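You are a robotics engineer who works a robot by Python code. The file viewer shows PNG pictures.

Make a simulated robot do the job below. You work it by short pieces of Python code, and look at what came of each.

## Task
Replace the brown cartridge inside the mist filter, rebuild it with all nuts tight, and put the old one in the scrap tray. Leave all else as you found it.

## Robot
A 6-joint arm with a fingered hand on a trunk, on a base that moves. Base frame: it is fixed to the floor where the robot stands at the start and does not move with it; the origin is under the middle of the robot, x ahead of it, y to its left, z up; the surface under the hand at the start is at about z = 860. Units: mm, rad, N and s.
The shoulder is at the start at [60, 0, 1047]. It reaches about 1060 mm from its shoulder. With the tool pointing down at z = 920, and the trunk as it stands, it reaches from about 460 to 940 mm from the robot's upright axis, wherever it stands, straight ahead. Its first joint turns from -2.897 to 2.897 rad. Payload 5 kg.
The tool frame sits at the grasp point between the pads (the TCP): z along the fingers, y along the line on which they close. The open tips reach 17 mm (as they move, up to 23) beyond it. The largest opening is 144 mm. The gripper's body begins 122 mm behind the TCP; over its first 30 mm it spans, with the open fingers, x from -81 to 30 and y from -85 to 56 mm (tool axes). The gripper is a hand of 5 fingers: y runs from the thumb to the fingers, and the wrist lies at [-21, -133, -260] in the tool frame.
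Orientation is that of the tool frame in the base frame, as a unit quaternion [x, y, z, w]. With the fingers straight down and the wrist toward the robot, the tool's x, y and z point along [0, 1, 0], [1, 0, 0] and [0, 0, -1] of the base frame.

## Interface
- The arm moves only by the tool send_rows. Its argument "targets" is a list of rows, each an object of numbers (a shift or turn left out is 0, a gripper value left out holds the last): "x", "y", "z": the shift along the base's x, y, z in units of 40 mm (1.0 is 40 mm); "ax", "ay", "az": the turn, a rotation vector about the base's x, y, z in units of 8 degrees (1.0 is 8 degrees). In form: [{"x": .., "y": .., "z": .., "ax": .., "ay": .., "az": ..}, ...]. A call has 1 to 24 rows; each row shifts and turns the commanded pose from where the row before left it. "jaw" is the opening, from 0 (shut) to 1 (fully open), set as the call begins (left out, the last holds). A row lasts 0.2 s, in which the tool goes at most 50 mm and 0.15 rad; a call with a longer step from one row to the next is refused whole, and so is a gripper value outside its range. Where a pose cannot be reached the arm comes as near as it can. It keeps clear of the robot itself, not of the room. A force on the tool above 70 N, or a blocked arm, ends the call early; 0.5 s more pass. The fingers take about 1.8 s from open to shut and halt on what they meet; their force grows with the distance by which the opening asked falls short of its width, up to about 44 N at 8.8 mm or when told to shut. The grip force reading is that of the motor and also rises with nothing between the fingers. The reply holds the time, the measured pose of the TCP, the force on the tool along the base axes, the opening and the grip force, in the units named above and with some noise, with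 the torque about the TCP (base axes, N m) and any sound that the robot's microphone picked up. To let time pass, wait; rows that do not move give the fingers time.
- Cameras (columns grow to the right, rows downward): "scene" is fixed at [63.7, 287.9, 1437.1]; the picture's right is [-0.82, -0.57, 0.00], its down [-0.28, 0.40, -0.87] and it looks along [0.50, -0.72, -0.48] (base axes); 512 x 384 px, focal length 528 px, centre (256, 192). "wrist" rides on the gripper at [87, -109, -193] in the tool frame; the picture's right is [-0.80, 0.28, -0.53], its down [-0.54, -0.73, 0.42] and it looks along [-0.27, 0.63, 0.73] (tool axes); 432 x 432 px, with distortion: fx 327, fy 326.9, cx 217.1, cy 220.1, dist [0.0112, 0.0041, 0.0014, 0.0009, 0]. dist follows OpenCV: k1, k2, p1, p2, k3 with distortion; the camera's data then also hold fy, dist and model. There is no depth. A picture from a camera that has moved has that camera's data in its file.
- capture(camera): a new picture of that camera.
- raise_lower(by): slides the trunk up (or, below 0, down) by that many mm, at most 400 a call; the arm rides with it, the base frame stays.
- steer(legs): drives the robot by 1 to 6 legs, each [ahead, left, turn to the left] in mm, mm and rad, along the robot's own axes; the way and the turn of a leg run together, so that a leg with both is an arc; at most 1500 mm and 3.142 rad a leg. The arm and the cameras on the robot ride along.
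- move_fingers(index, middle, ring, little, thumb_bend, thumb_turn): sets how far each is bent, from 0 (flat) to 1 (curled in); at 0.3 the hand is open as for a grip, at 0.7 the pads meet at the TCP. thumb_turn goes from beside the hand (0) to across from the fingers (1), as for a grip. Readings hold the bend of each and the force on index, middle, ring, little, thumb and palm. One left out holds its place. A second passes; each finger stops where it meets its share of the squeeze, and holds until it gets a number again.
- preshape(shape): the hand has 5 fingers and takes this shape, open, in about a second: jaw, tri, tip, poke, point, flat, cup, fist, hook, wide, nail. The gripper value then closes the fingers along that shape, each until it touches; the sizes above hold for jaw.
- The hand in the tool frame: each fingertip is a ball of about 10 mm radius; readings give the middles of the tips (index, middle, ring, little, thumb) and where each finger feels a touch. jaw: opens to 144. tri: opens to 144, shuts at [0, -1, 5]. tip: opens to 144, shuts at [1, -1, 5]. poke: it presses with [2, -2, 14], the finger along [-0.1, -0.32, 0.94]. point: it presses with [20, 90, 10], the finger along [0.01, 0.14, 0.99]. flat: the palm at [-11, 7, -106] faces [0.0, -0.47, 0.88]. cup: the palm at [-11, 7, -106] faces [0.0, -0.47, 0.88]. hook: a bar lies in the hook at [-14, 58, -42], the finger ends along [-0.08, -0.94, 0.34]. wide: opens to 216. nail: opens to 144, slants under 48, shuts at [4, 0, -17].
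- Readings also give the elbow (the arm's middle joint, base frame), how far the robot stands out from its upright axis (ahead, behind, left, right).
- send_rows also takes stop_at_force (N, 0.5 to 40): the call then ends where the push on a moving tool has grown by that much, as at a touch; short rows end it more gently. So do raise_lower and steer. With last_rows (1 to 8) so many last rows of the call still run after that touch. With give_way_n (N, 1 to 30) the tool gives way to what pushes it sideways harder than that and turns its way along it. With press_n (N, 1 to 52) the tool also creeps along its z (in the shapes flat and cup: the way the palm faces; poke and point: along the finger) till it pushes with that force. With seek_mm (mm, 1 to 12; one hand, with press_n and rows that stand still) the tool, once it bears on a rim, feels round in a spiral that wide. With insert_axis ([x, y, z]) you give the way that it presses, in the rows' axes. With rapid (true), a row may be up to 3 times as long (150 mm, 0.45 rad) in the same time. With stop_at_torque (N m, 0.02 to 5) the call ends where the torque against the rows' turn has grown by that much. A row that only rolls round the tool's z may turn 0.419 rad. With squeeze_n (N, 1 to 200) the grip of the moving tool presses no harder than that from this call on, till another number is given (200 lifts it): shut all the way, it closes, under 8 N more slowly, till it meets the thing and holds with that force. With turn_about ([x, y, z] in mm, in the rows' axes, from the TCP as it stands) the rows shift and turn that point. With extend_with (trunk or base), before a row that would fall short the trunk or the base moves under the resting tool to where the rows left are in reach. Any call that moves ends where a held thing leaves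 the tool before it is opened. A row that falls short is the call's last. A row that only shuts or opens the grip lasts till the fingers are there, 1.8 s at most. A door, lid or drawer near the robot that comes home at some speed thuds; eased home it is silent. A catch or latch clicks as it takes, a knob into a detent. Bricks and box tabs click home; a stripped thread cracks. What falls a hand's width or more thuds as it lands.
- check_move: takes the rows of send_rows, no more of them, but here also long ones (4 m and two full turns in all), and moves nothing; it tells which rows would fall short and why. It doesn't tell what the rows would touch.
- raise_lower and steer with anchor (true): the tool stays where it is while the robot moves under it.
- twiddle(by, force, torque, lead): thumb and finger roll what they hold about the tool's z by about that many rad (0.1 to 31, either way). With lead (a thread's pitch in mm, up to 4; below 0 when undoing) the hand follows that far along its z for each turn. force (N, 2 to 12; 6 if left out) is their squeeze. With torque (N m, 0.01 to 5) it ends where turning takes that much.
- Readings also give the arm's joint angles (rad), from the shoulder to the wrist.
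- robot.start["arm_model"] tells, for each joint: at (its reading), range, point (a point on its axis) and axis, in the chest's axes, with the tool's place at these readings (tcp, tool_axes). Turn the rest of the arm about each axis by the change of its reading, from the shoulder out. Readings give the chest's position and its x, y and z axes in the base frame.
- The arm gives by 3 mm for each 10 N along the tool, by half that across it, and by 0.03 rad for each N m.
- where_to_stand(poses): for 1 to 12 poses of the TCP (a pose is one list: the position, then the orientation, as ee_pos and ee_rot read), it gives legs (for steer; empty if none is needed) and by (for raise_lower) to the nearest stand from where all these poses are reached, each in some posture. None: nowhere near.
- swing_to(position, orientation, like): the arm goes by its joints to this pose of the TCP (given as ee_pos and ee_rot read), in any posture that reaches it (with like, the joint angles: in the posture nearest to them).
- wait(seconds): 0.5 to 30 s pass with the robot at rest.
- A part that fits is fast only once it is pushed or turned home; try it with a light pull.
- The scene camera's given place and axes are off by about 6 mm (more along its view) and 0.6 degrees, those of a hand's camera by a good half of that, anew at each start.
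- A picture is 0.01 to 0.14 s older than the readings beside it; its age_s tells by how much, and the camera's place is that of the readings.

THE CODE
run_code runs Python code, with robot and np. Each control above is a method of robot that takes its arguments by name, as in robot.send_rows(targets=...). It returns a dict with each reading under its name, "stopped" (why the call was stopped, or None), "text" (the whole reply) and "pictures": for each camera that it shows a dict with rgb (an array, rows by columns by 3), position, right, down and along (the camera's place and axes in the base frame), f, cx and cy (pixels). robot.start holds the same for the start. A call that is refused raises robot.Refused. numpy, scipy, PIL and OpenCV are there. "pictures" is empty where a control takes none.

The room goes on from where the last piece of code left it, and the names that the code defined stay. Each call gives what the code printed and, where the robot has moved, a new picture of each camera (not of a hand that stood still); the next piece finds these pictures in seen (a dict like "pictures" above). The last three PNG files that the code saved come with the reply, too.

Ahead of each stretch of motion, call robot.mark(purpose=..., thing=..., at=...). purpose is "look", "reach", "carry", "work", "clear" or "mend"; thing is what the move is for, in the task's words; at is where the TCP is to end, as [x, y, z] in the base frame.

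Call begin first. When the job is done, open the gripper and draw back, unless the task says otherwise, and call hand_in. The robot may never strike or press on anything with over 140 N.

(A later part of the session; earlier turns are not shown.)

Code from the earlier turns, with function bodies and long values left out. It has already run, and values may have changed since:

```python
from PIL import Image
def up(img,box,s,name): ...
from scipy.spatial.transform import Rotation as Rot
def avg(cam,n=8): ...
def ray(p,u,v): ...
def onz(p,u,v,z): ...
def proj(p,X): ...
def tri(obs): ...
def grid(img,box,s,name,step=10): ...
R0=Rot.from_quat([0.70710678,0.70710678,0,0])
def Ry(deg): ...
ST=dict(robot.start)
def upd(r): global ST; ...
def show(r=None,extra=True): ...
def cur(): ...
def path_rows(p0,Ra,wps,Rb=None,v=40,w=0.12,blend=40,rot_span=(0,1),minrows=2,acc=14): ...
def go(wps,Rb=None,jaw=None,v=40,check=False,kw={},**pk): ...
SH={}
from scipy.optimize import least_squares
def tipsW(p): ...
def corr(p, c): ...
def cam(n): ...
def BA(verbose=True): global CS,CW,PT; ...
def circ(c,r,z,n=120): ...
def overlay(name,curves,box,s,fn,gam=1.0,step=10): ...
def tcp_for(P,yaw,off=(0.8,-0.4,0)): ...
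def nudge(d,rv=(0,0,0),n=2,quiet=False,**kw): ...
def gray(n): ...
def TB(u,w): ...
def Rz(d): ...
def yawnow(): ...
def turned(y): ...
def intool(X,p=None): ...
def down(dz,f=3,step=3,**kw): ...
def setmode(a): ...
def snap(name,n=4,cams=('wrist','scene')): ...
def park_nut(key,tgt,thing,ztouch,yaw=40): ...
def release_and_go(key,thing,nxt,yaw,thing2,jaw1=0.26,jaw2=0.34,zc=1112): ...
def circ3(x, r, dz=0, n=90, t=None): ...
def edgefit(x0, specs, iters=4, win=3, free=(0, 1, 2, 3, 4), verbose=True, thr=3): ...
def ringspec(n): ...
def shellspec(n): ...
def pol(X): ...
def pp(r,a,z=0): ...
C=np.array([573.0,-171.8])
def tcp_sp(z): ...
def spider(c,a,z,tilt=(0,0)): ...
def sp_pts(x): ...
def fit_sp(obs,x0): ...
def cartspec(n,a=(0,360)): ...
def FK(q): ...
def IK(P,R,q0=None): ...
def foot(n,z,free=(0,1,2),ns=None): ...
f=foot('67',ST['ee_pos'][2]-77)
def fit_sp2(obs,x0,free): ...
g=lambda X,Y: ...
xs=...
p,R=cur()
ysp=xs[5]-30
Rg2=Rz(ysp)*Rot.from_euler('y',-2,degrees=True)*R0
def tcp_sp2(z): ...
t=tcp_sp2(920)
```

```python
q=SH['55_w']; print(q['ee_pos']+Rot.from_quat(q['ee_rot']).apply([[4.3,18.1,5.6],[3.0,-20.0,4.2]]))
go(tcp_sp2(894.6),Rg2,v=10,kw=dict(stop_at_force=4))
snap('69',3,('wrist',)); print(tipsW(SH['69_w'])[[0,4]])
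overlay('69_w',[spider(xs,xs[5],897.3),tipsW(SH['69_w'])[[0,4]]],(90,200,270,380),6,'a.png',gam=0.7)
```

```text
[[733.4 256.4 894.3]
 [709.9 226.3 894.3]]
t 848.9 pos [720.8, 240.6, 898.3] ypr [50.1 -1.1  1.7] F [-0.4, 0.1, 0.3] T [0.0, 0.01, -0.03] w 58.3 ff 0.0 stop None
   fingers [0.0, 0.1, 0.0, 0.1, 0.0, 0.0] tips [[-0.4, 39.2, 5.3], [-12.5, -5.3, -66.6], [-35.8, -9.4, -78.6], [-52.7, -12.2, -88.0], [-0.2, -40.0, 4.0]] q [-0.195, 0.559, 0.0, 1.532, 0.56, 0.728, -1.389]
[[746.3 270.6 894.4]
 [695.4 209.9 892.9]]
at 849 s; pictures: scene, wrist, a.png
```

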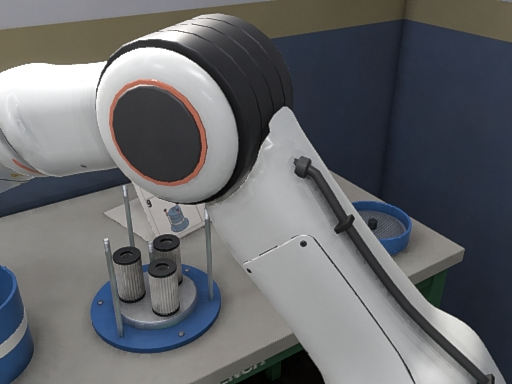

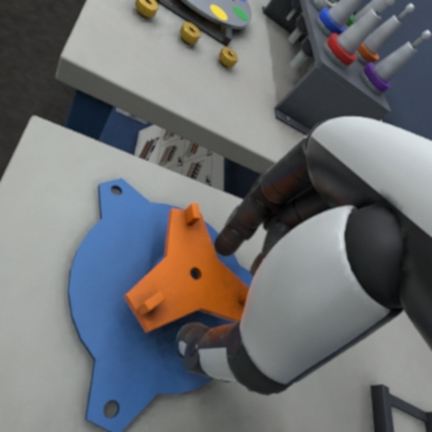

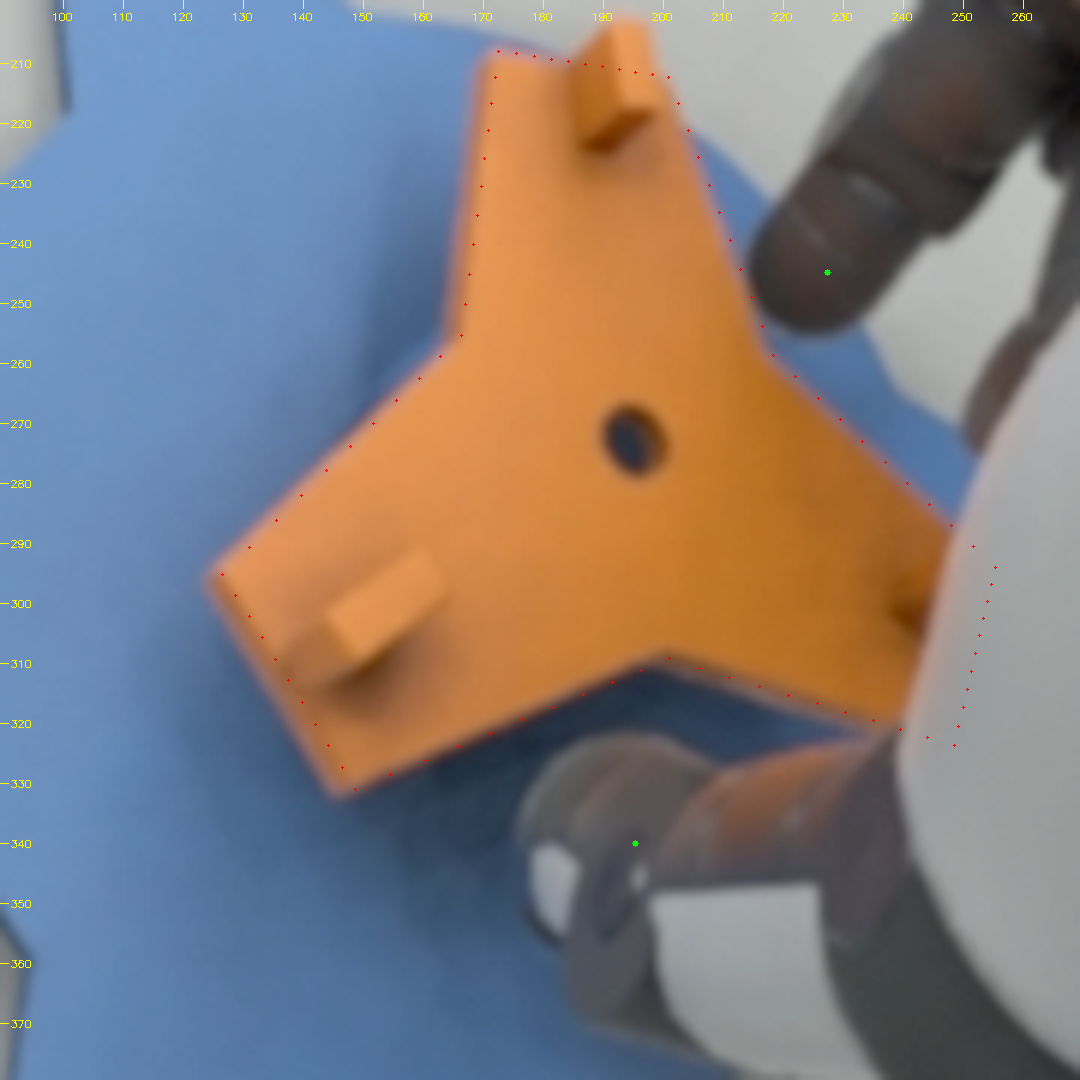

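```python
nudge([0.6,-0.4,1.0],n=1)
r=nudge([0,0,0],n=1,jaw=0.0,squeeze_n=24); print(r['touch'])
snap('70',3,('wrist',))
robot.mark(purpose='carry',thing='orange cartridge clamp',at=[575.7,-189.6,972])
r=nudge([0,0,12],n=3,stop_at_force=5)
snap('71',3,('wrist',))
a=np.hstack([np.array(Image.fromarray(SH[n]['rgb'][190:370,90:270]).resize((720,720),Image.BICUBIC)) for n in ('70_w','71_w')]); Image.fromarray(a).save('a.png')
```

```text
t 849.6 pos [720.7, 240.3, 900.9] ypr [50.1 -1.   1.8] F [0.3, -0.3, 0.1] T [0.0, 0.01, 0.01] w 58.3 ff 0.1 stop None
   fingers [0.0, 0.0, 0.0, 0.0, 0.1, 0.1] tips [[-0.4, 39.2, 5.3], [-12.5, -5.3, -66.6], [-35.8, -9.4, -78.6], [-52.7, -12.2, -88.0], [-0.2, -40.0, 4.0]] q [-0.194, 0.559, 0.0, 1.529, 0.555, 0.733, -1.388]
t 851.5 pos [720.8, 240.5, 900.6] ypr [50.2 -1.1  1.7] F [-0.3, -0.5, -1.2] T [0.02, 0.0, 0.04] w 33.1 ff 10.4 stop None
   fingers [12.8, 0.0, 0.1, 0.0, 12.8, 0.0] tips [[0.8, 25.1, 6.1], [-11.9, -5.6, -75.4], [-35.4, -9.6, -86.6], [-51.0, -9.5, -95.6], [0.1, -29.8, 3.9]] q [-0.195, 0.559, 0.0, 1.529, 0.555, 0.731, -1.388]
[[2.1, 17.6, 5.1], None, None, None, [1.3, -20.6, 4.3]]
t 852.4 pos [720.6, 241.0, 913.6] ypr [50.1 -1.2  1.7] F [0.1, -0.1, -0.6] T [0.0, -0.03, 0.0] w 33.2 ff 10.7 stop None
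   fingers [10.0, 0.1, 0.0, 0.0, 10.0, 0.0] tips [[-1.2, 24.3, 5.8], [-11.1, -2.7, -83.3], [-35.5, -5.1, -93.3], [-51.9, -8.5, -100.1], [0.1, -29.8, 3.9]] q [-0.195, 0.543, 0.0, 1.52, 0.529, 0.752, -1.367]
at 852 s; pictures: scene, wrist, a.png
```

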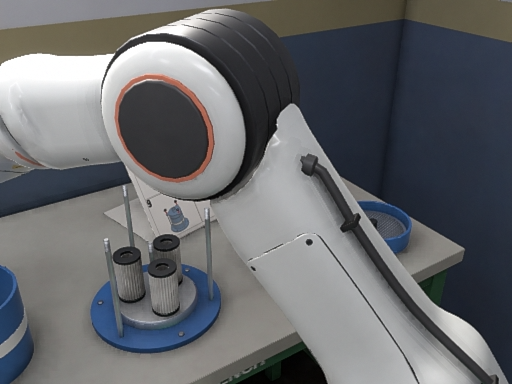

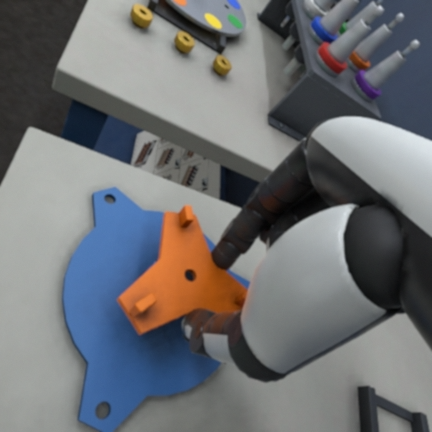

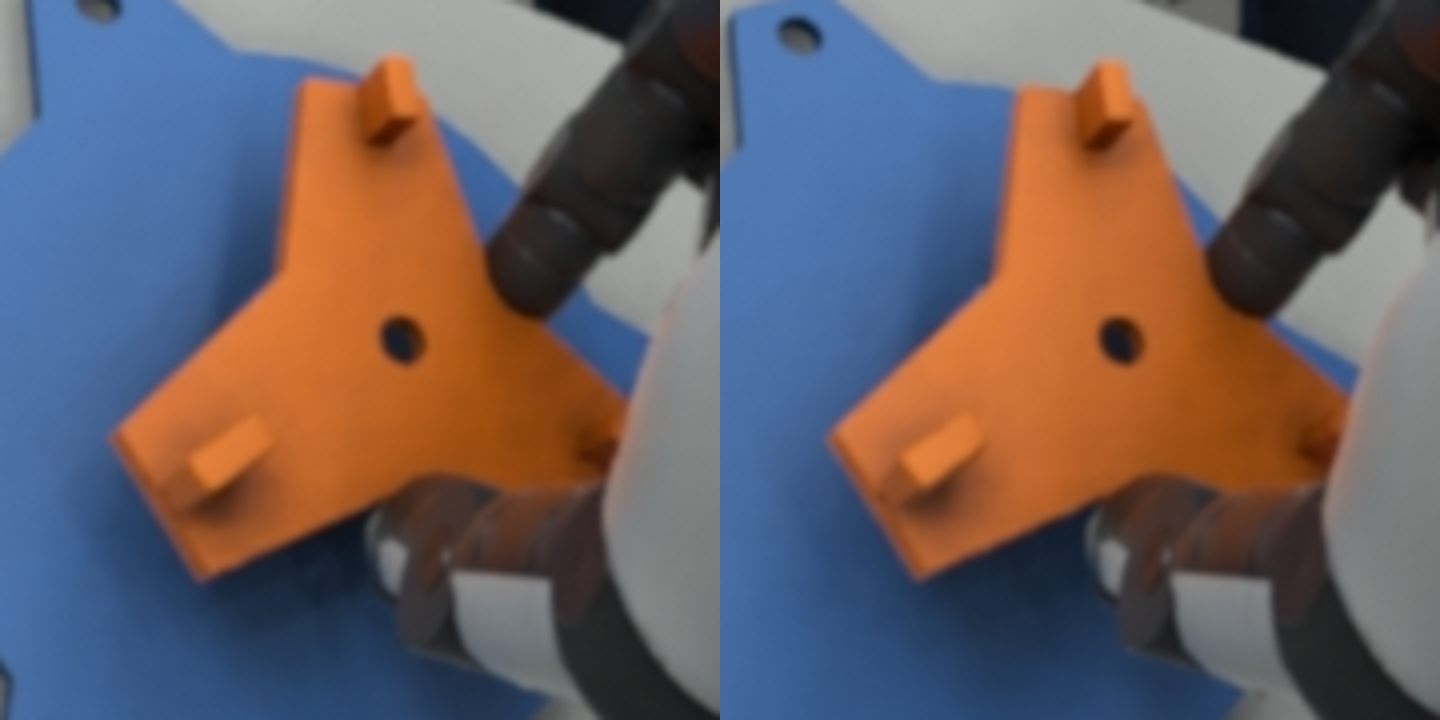

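```python
p,R=cur()
Rs=turned(7.7); HOFF=np.array([18.0,-2.8,3.0])
t=tcp_for([C[0],C[1],997],Rs,HOFF)
go([[p[0],p[1],1065],[t[0]+20,t[1]+60,1115],[t[0],t[1],1110],[t[0],t[1],1050]],Rs,v=34,blend=45,rot_span=(0.2,0.75),acc=10)
go(t,Rs,v=14)
snap('72',8)
overlay('72_w',[spider(C,37.7,997),[np.r_[C,997]],[np.r_[C,984]]],(90,200,270,380),6,'a.png',gam=0.7)
overlay('72_s',[spider(C,37.7,997),[np.r_[C,997]],[np.r_[C,984]]],(95,190,215,290),8,'b.png',gam=0.7)
```

```text
t 858.2 pos [578.5, -190.2, 1049.8] ypr [ 7.6 -1.9  0.8] F [-0.3, 0.1, 0.3] T [0.02, 0.0, 0.02] w 31.7 ff 11.6 stop None
   fingers [9.7, 0.0, 0.0, 0.1, 9.7, 0.1] tips [[-1.2, 24.3, 5.8], [-12.3, -2.1, -83.7], [-35.0, -5.1, -93.6], [-51.9, -8.5, -100.1], [1.6, -29.0, 3.8]] q [0.548, 0.012, 0.0, 1.885, 0.365, 0.913, -1.253]
t 859.6 pos [579.0, -188.9, 1000.6] ypr [ 7.7 -2.1  0.3] F [0.3, 0.4, -0.6] T [0.03, -0.01, 0.03] w 31.3 ff 10.4 stop None
   fingers [9.8, 0.0, 0.0, 0.0, 9.8, 0.0] tips [[-1.2, 24.3, 5.8], [-11.9, -3.0, -84.3], [-35.0, -5.1, -93.6], [-51.9, -8.5, -100.1], [0.4, -28.1, 3.7]] q [0.541, 0.049, 0.0, 1.97, 0.478, 0.787, -1.325]
at 860 s; pictures: scene, wrist, a.png, b.png
```

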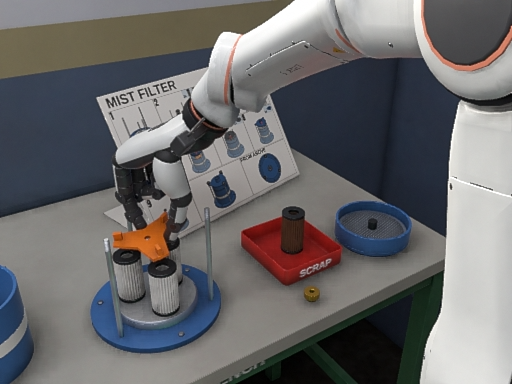

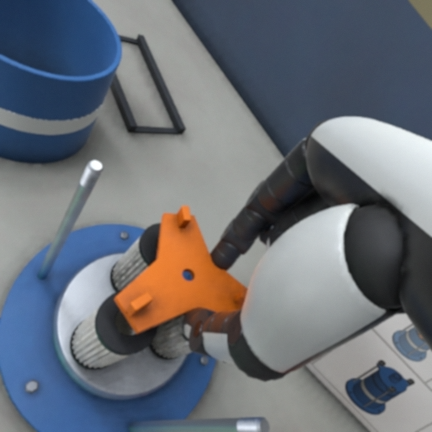

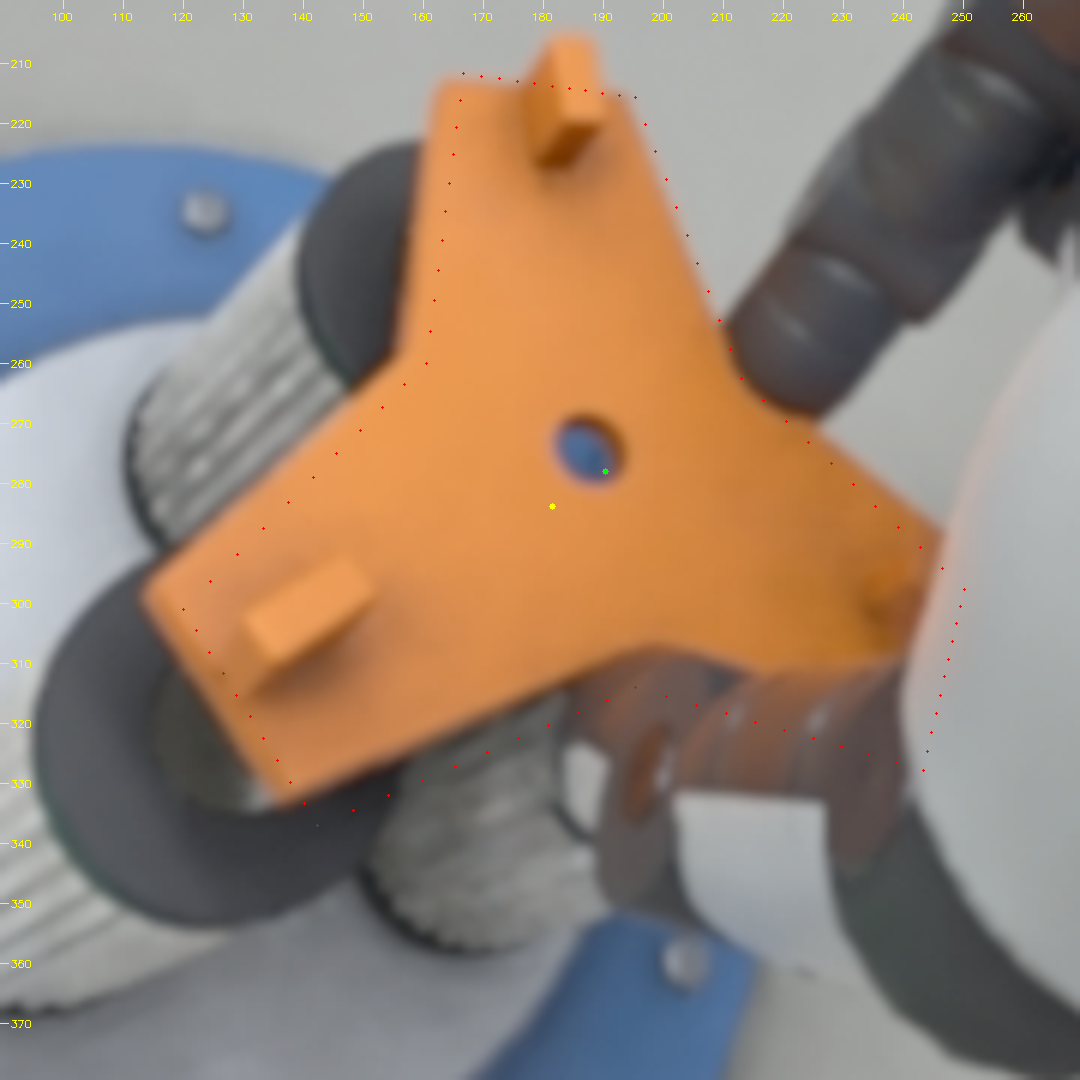

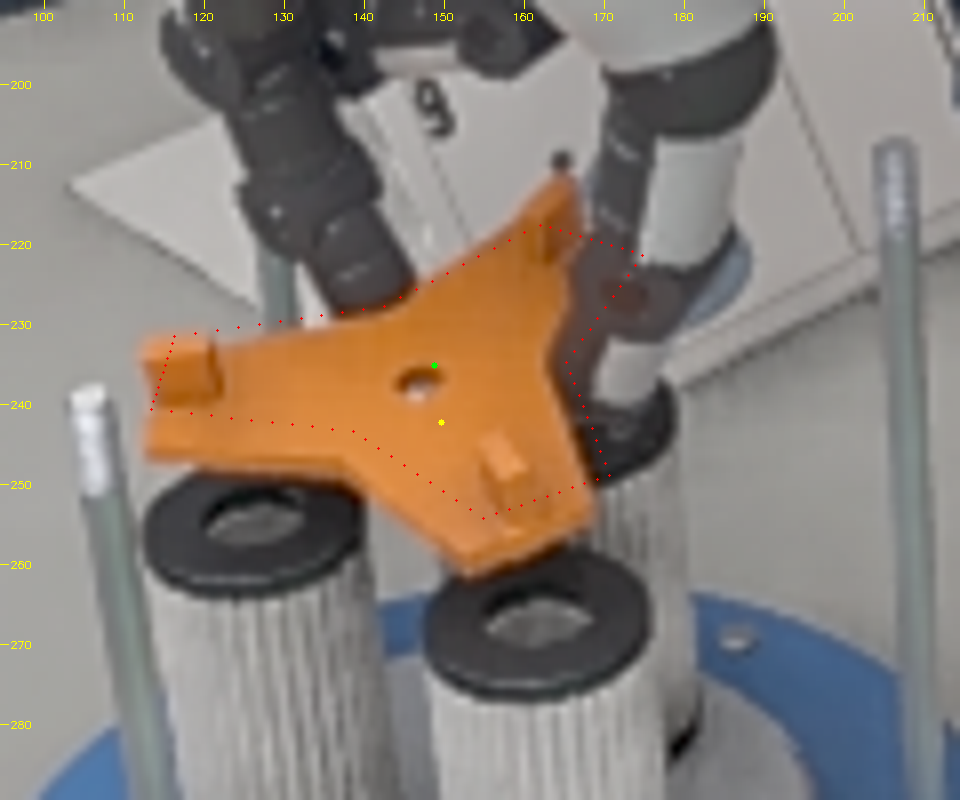

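```python
H,e=tri([(cam('72_s'),146.8,237.1),(cam('72_w'),187.8,274.3)]); print('hole',H,e,intool(H))
for n,uv in (('47_w',(184.0,279.0)),('48_w',(202.0,265.7)),('51_w',(192.0,273.0)),('39_w',(158.6,310.2)),('41_w',(211.7,284.3))):
    print(n,tri([(cam('60_s'),149.6,242.2),(cam(n),*uv)]))
x=fit_sp([('72_w',0,193.5,215.0),('72_w',1,163.0,212.3),('72_w',2,156.0,258.8),('72_w',3,116.0,296.5),('72_w',4,139.0,332.0),('72_w',7,246.5,288.5),('72_s',1,112.7,244.3),('72_s',2,137.5,247.0),('72_s',3,153.3,259.0),('72_s',4,168.0,252.3)],[573,-172,1000,0,0,37.7])
grid((255*(SH['60_s']['rgb']/255.)**.7).astype(np.uint8),(135,228,165,258),25,'a.png',step=2)
grid((255*(SH['72_s']['rgb']/255.)**.7).astype(np.uint8),(135,228,165,258),25,'b.png',step=2)
```

```text
hole [ 576.1 -169.8  993.6] [0.2, 0.2] [19.3 -0.6  7. ]
47_w (array([ 573.8, -172.3,  983.8]), [0.1, 0.1])
48_w (array([ 574.4, -172.7,  983.4]), [0.2, 0.2])
51_w (array([ 572. , -170.6,  985.4]), [0.2, 0.2])
39_w (array([ 574.2, -172.4,  983.5]), [0.3, 0.3])
41_w (array([ 572.8, -170.9,  985. ]), [0.5, 0.5])
spider [ 577.5 -169.7  991.1   -4.3   -1.5   38.1] rms 1.22
at 860 s; pictures: a.png, b.png
```

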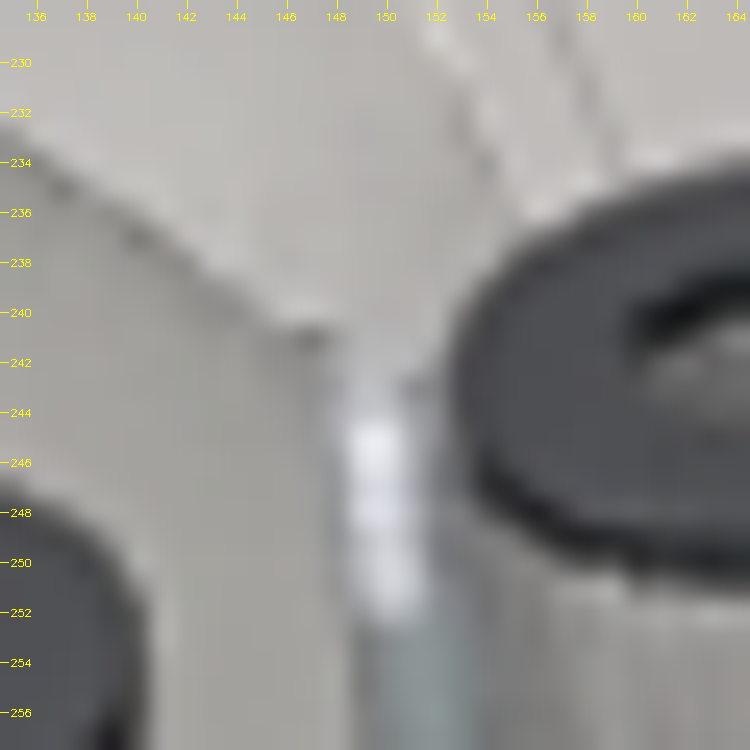

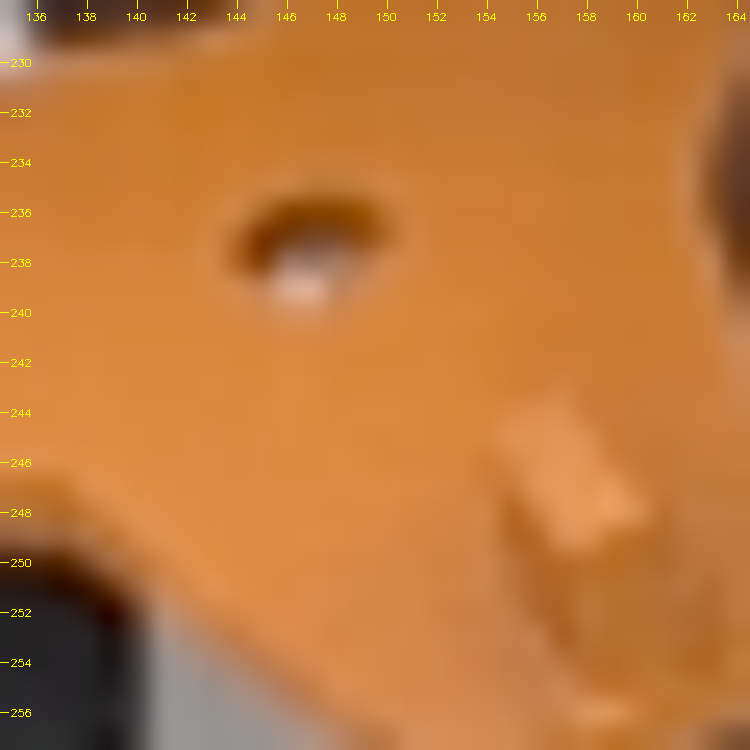

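```python
p,R=cur()
r=nudge([-2.4,-1.8,-1.5],rv=[5.5,1.2,0],n=4,turn_about=[float(v) for v in (H-p)],stop_at_force=3)
snap('73',8)
overlay('73_w',[spider(C,37.7,992),[np.r_[C,992]],[np.r_[C,984]]],(150,240,230,310),12,'a.png',gam=0.7,step=5)
overlay('73_s',[spider(C,37.7,992),[np.r_[C,992]],[np.r_[C,984]]],(105,205,185,275),12,'b.png',gam=0.7,step=5)
```

```text
t 860.9 pos [575.8, -191.6, 996.5] ypr [ 7.8 -1.   6. ] F [0.3, 0.4, -1.1] T [-0.03, 0.0, -0.01] w 32.0 ff 10.6 stop None
   fingers [10.5, 0.0, 0.0, 0.0, 10.6, 0.0] tips [[-1.2, 24.3, 5.8], [-11.9, -3.0, -84.3], [-35.0, -5.1, -93.6], [-51.9, -8.5, -100.1], [-0.7, -29.6, 3.7]] q [0.592, 0.101, 0.0, 1.925, 0.508, 0.901, -1.386]
at 861 s; pictures: scene, wrist, a.png, b.png
```

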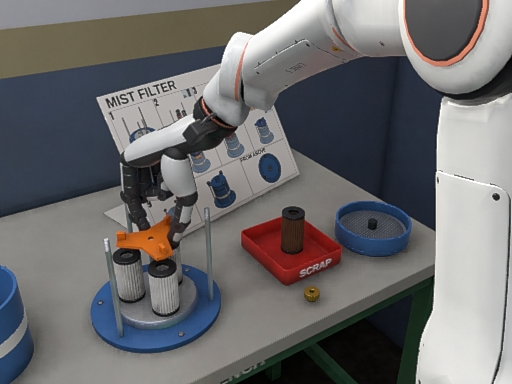

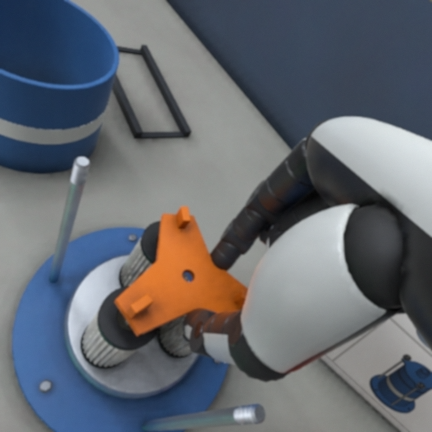

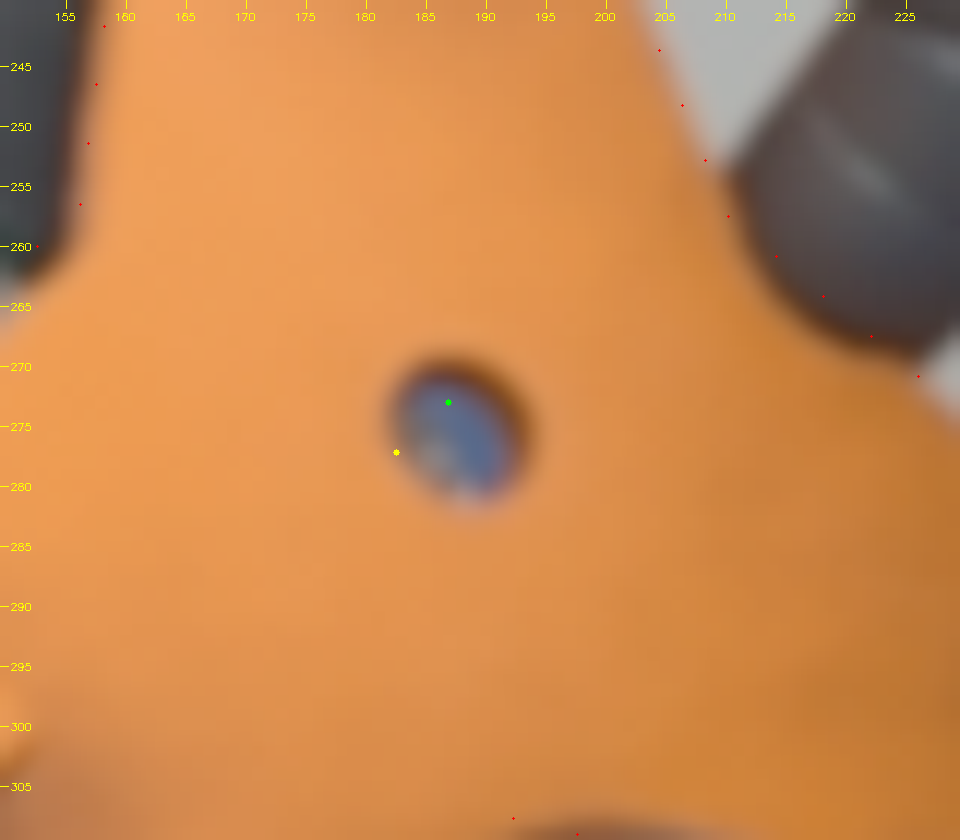

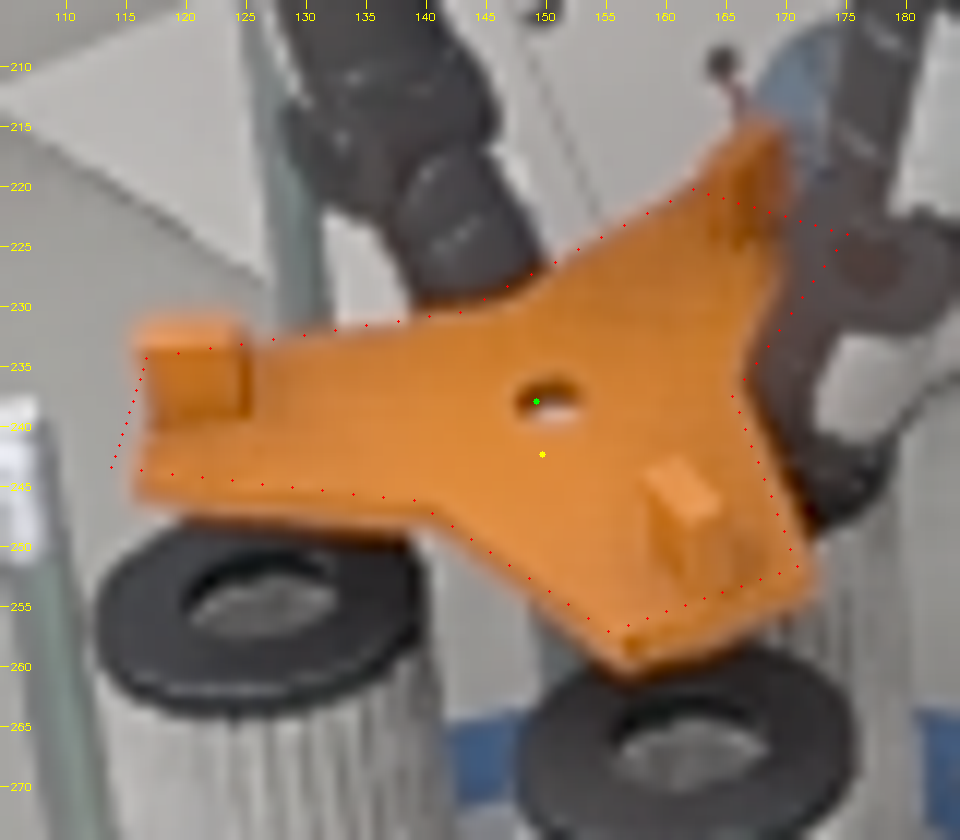

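```python
r=nudge([0.6,0.5,-2],n=2,stop_at_force=3)
snap('74',6)
def holeview(n,z):
    overlay(n+'_w',[spider(C,37.7,z),[np.r_[C,z]],[np.r_[C,984]]],(150,240,230,310),12,'a.png',gam=0.7,step=5)
    overlay(n+'_s',[spider(C,37.7,z),[np.r_[C,z]],[np.r_[C,984]]],(105,205,185,275),12,'b.png',gam=0.7,step=5)
holeview('74',ST['ee_pos'][2]-4.5)
```

```text
t 861.6 pos [578.1, -191.2, 994.2] ypr [ 7.6 -1.   5.8] F [-1.1, -0.4, -1.5] T [-0.04, 0.02, 0.03] w 32.0 ff 10.3 stop None
   fingers [10.5, 0.1, 0.0, 0.0, 10.6, 0.1] tips [[-1.2, 24.3, 5.8], [-11.9, -3.0, -84.3], [-35.0, -5.1, -93.6], [-51.9, -8.5, -100.1], [-0.7, -29.6, 3.7]] q [0.59, 0.103, 0.0, 1.929, 0.513, 0.895, -1.388]
at 862 s; pictures: scene, wrist, a.png, b.png
```

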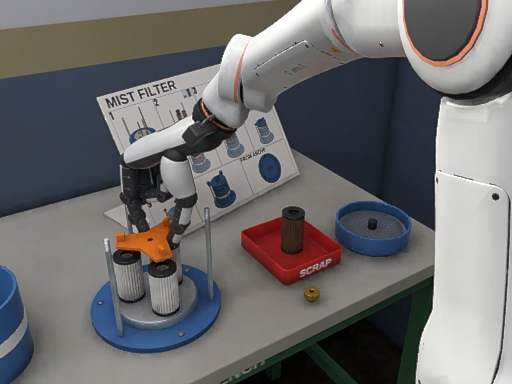

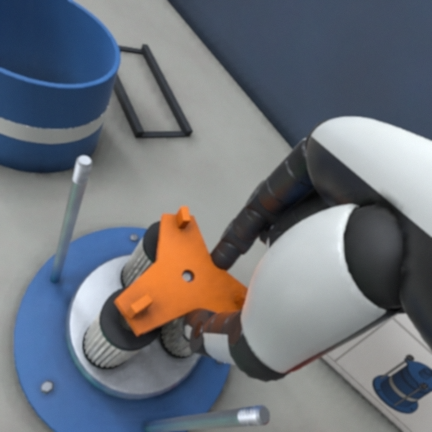

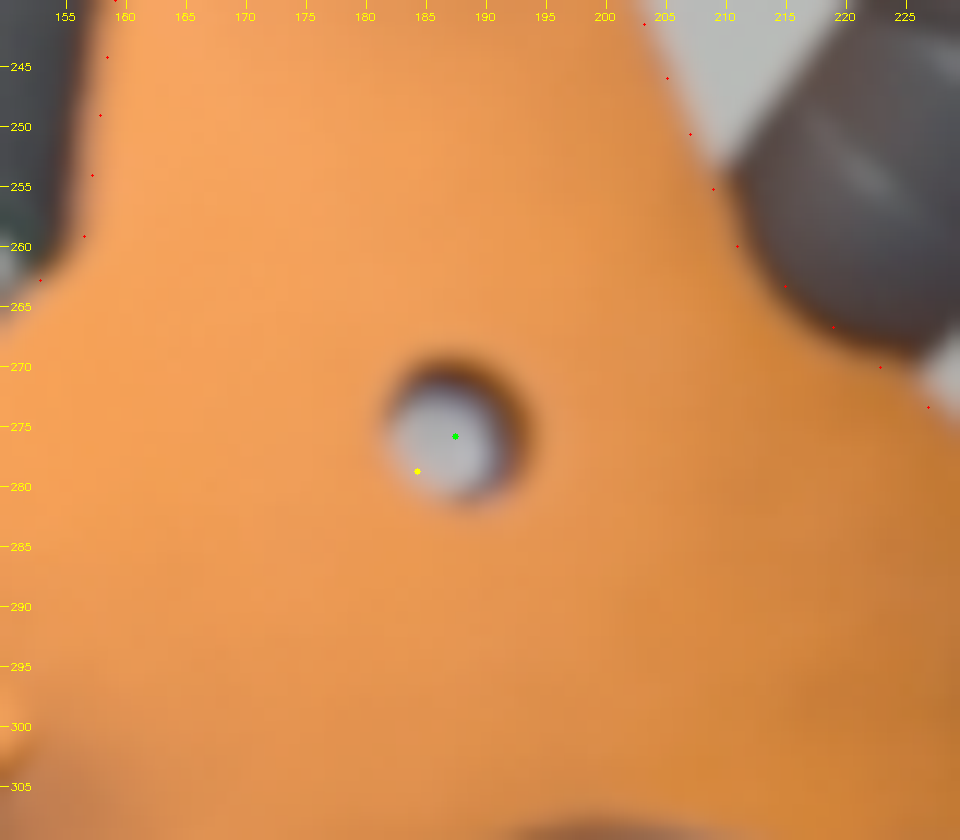

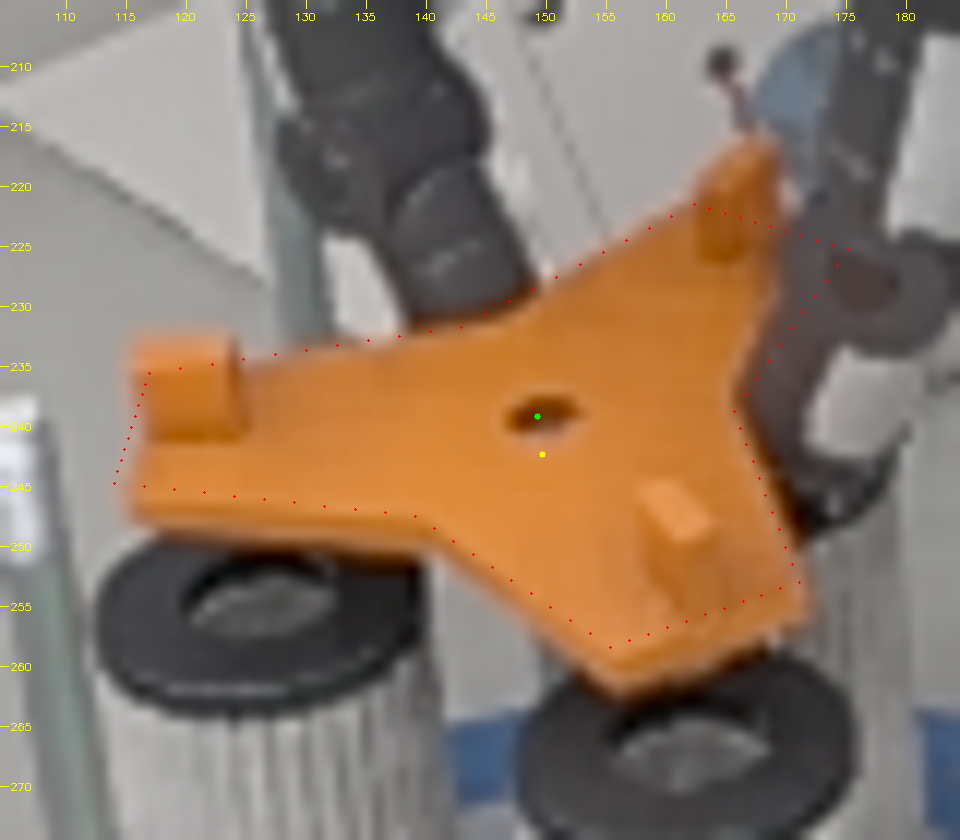

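```python
r=down(9,3,1.5)
snap('75',6); holeview('75',ST['ee_pos'][2]-4.5)
```

```text
t 863.1 pos [577.3, -191.4, 986.2] ypr [ 7.6 -1.   5.8] F [1.0, 0.3, -1.3] T [0.01, -0.02, 0.01] w 32.3 ff 11.1 stop None
   fingers [10.4, 0.0, 0.1, 0.0, 10.5, 0.0] tips [[-1.2, 24.3, 5.8], [-11.9, -3.0, -84.3], [-35.0, -5.1, -93.6], [-51.9, -8.5, -100.1], [-0.7, -29.6, 3.7]] q [0.59, 0.112, 0.0, 1.941, 0.532, 0.876, -1.401]
at 863 s; pictures: scene, wrist, a.png, b.png
```

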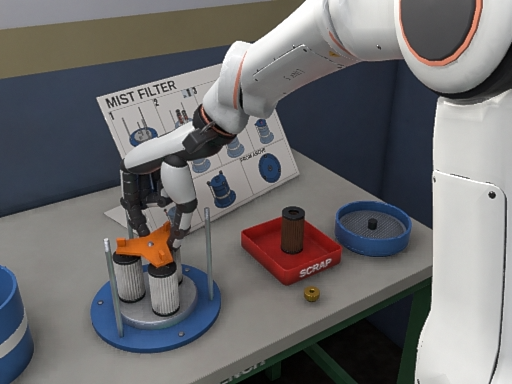

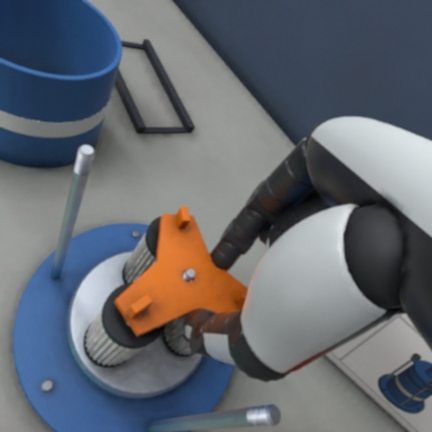

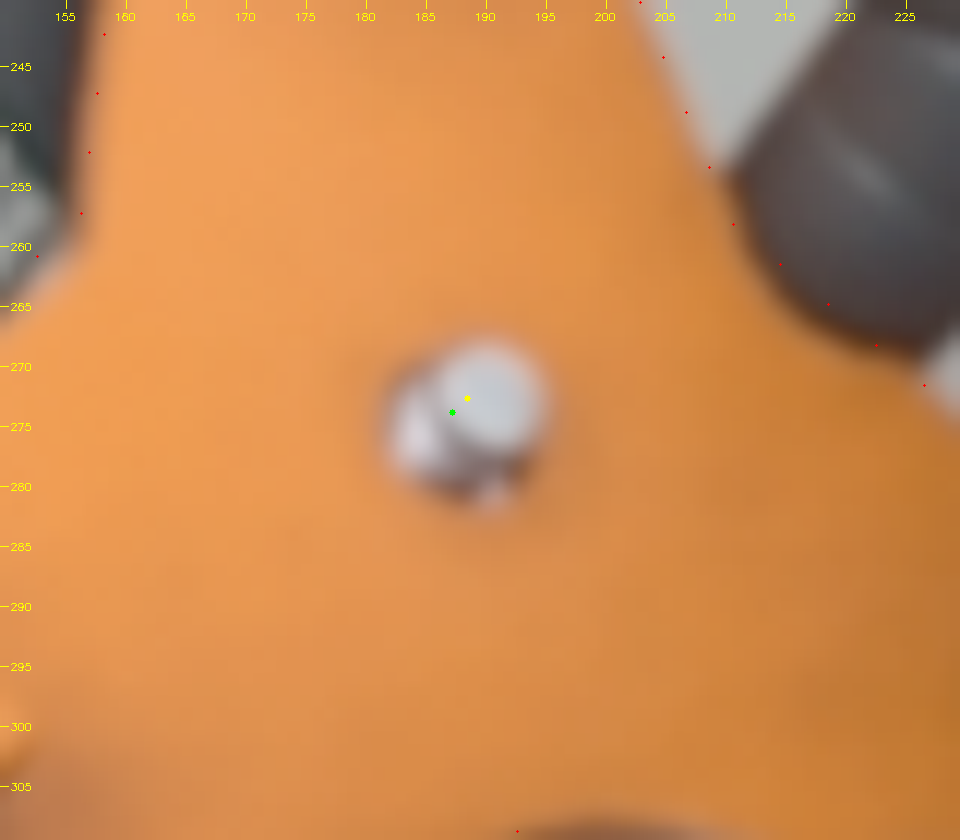

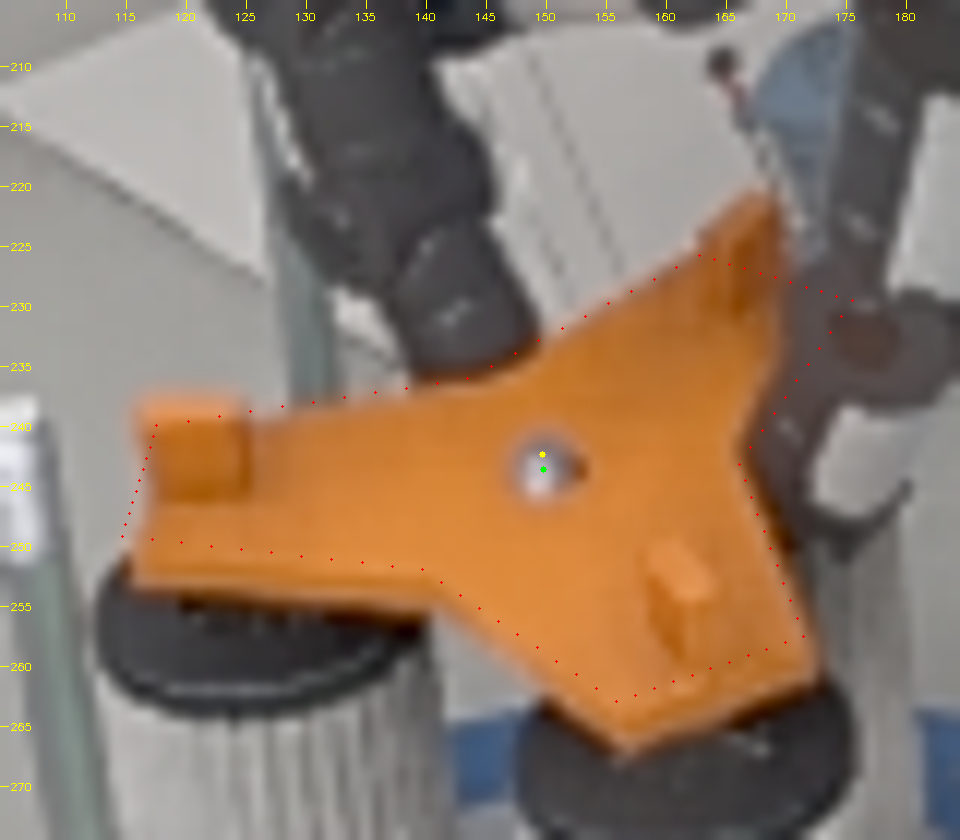

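```python
p,R=cur()
r=nudge([0,0,-17],rv=[-3,0,0],n=10,turn_about=[float(v) for v in (np.r_[C,981]-p)],stop_at_force=4)
snap('76',6)
overlay('76_w',[spider(C,37.7,969.5)],(90,200,270,380),6,'a.png',gam=0.7)
overlay('76_s',[spider(C,37.7,969.5)],(95,190,215,290),8,'b.png',gam=0.7)
```

```text
t 865.5 pos [577.6, -190.4, 976.0] ypr [ 7.3 -1.2  3.6] F [0.9, -2.8, 1.7] T [-0.01, 0.0, 0.0] w 32.5 ff 16.8 stop stopped in row 10: the force on the tool changed by as much as was asked; the commanded pose now lies on the row's line, as far along as the tool got
   fingers [16.0, 0.0, 0.1, 0.1, 14.8, 0.1] tips [[0.4, 25.3, 6.5], [-11.9, -3.0, -84.3], [-36.0, -5.6, -93.1], [-52.9, -7.8, -99.2], [-0.1, -28.9, 4.3]] q [0.569, 0.103, 0.0, 1.972, 0.539, 0.806, -1.389]
at 866 s; pictures: scene, wrist, a.png, b.png
```

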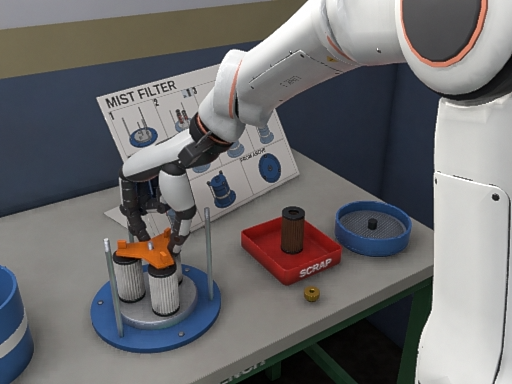

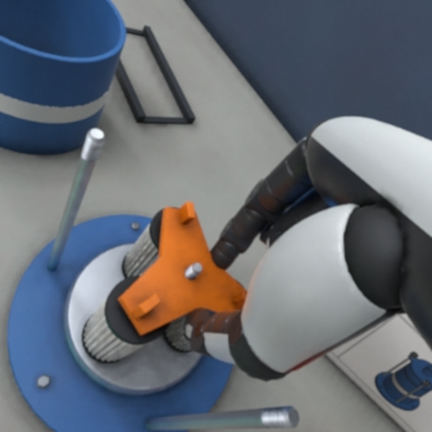

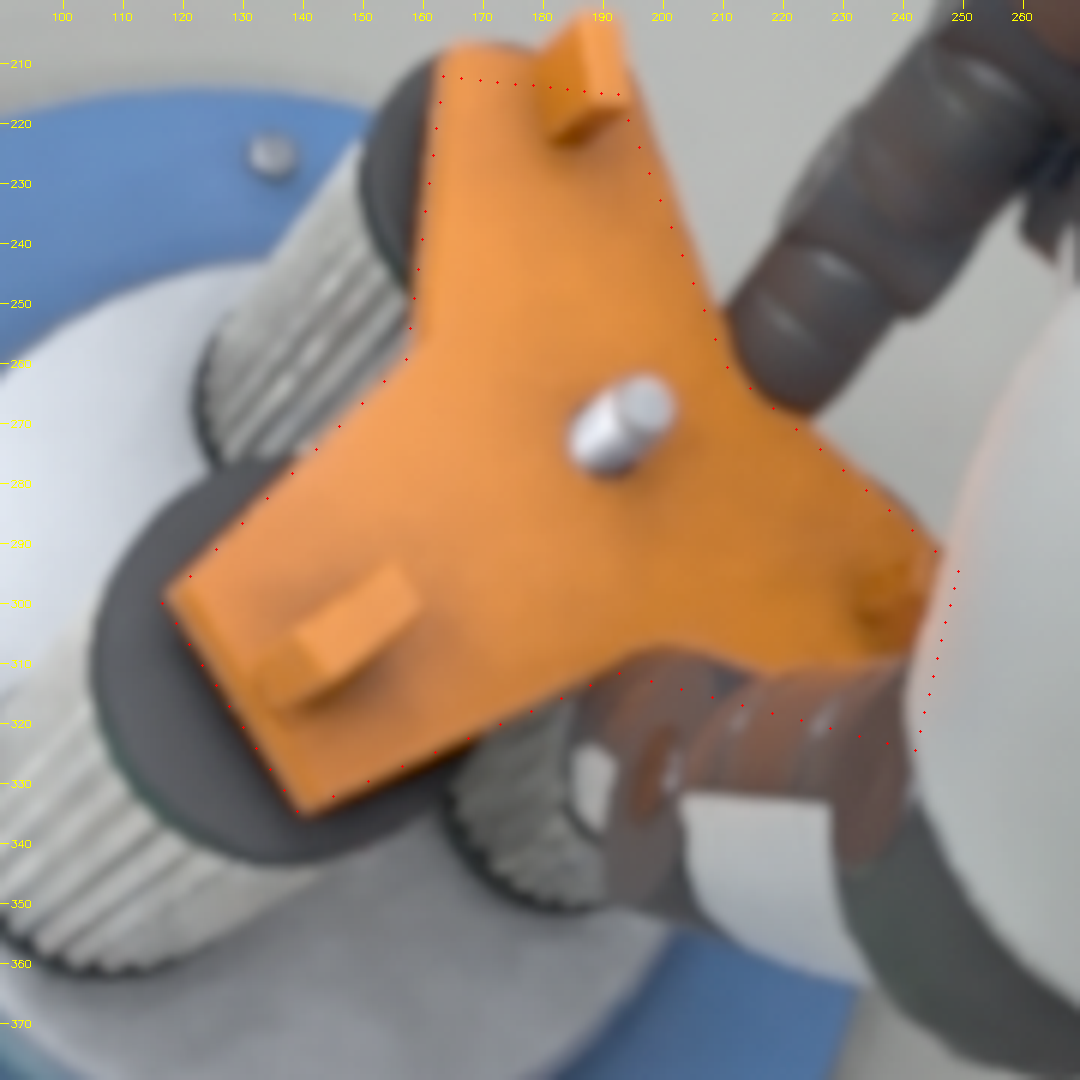

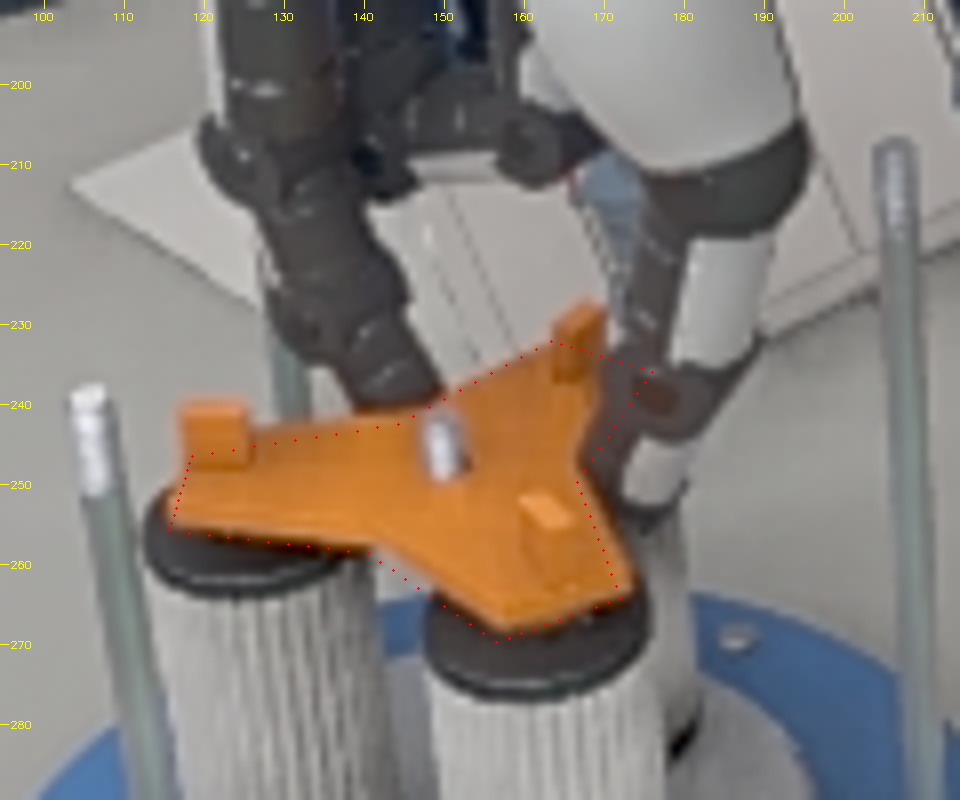

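```python
r=nudge([0.2,-1.3,-3.5],n=3,stop_at_force=6)
p,R=cur()
robot.mark(purpose='clear',thing='orange cartridge clamp',at=[p[0],p[1],p[2]+60])
nudge([0,0,0],n=1,jaw=0.39)
snap('77',6)
overlay('77_w',[spider(C,37.7,969.5)],(90,200,270,380),6,'a.png',gam=0.7)
overlay('77_s',[spider(C,37.7,969.5)],(95,190,215,290),8,'b.png',gam=0.7)
```

```text
t 866.5 pos [577.6, -191.5, 974.7] ypr [ 7.4 -1.2  2.9] F [1.3, -0.9, 6.1] T [-0.01, -0.01, -0.04] w 32.6 ff 23.8 stop None
   fingers [23.6, 0.0, 0.0, 0.0, 22.6, 0.0] tips [[0.4, 25.3, 6.5], [-11.9, -3.0, -84.3], [-36.0, -5.6, -93.1], [-52.9, -7.8, -99.2], [-0.5, -28.6, 3.8]] q [0.567, 0.101, 0.0, 1.976, 0.539, 0.796, -1.388]
t 868.6 pos [577.4, -191.6, 974.6] ypr [ 7.4 -1.   2.8] F [-0.6, -0.5, -0.4] T [-0.01, -0.01, 0.03] w 55.2 ff 0.1 stop None
   fingers [0.1, 0.1, 0.1, 0.0, 0.0, 0.1] tips [[-0.3, 38.5, 6.3], [-12.4, -6.5, -67.3], [-35.6, -10.5, -81.0], [-51.8, -10.8, -89.9], [-0.3, -39.3, 3.7]] q [0.565, 0.099, 0.0, 1.976, 0.534, 0.796, -1.384]
at 869 s; pictures: scene, wrist, a.png, b.png
```

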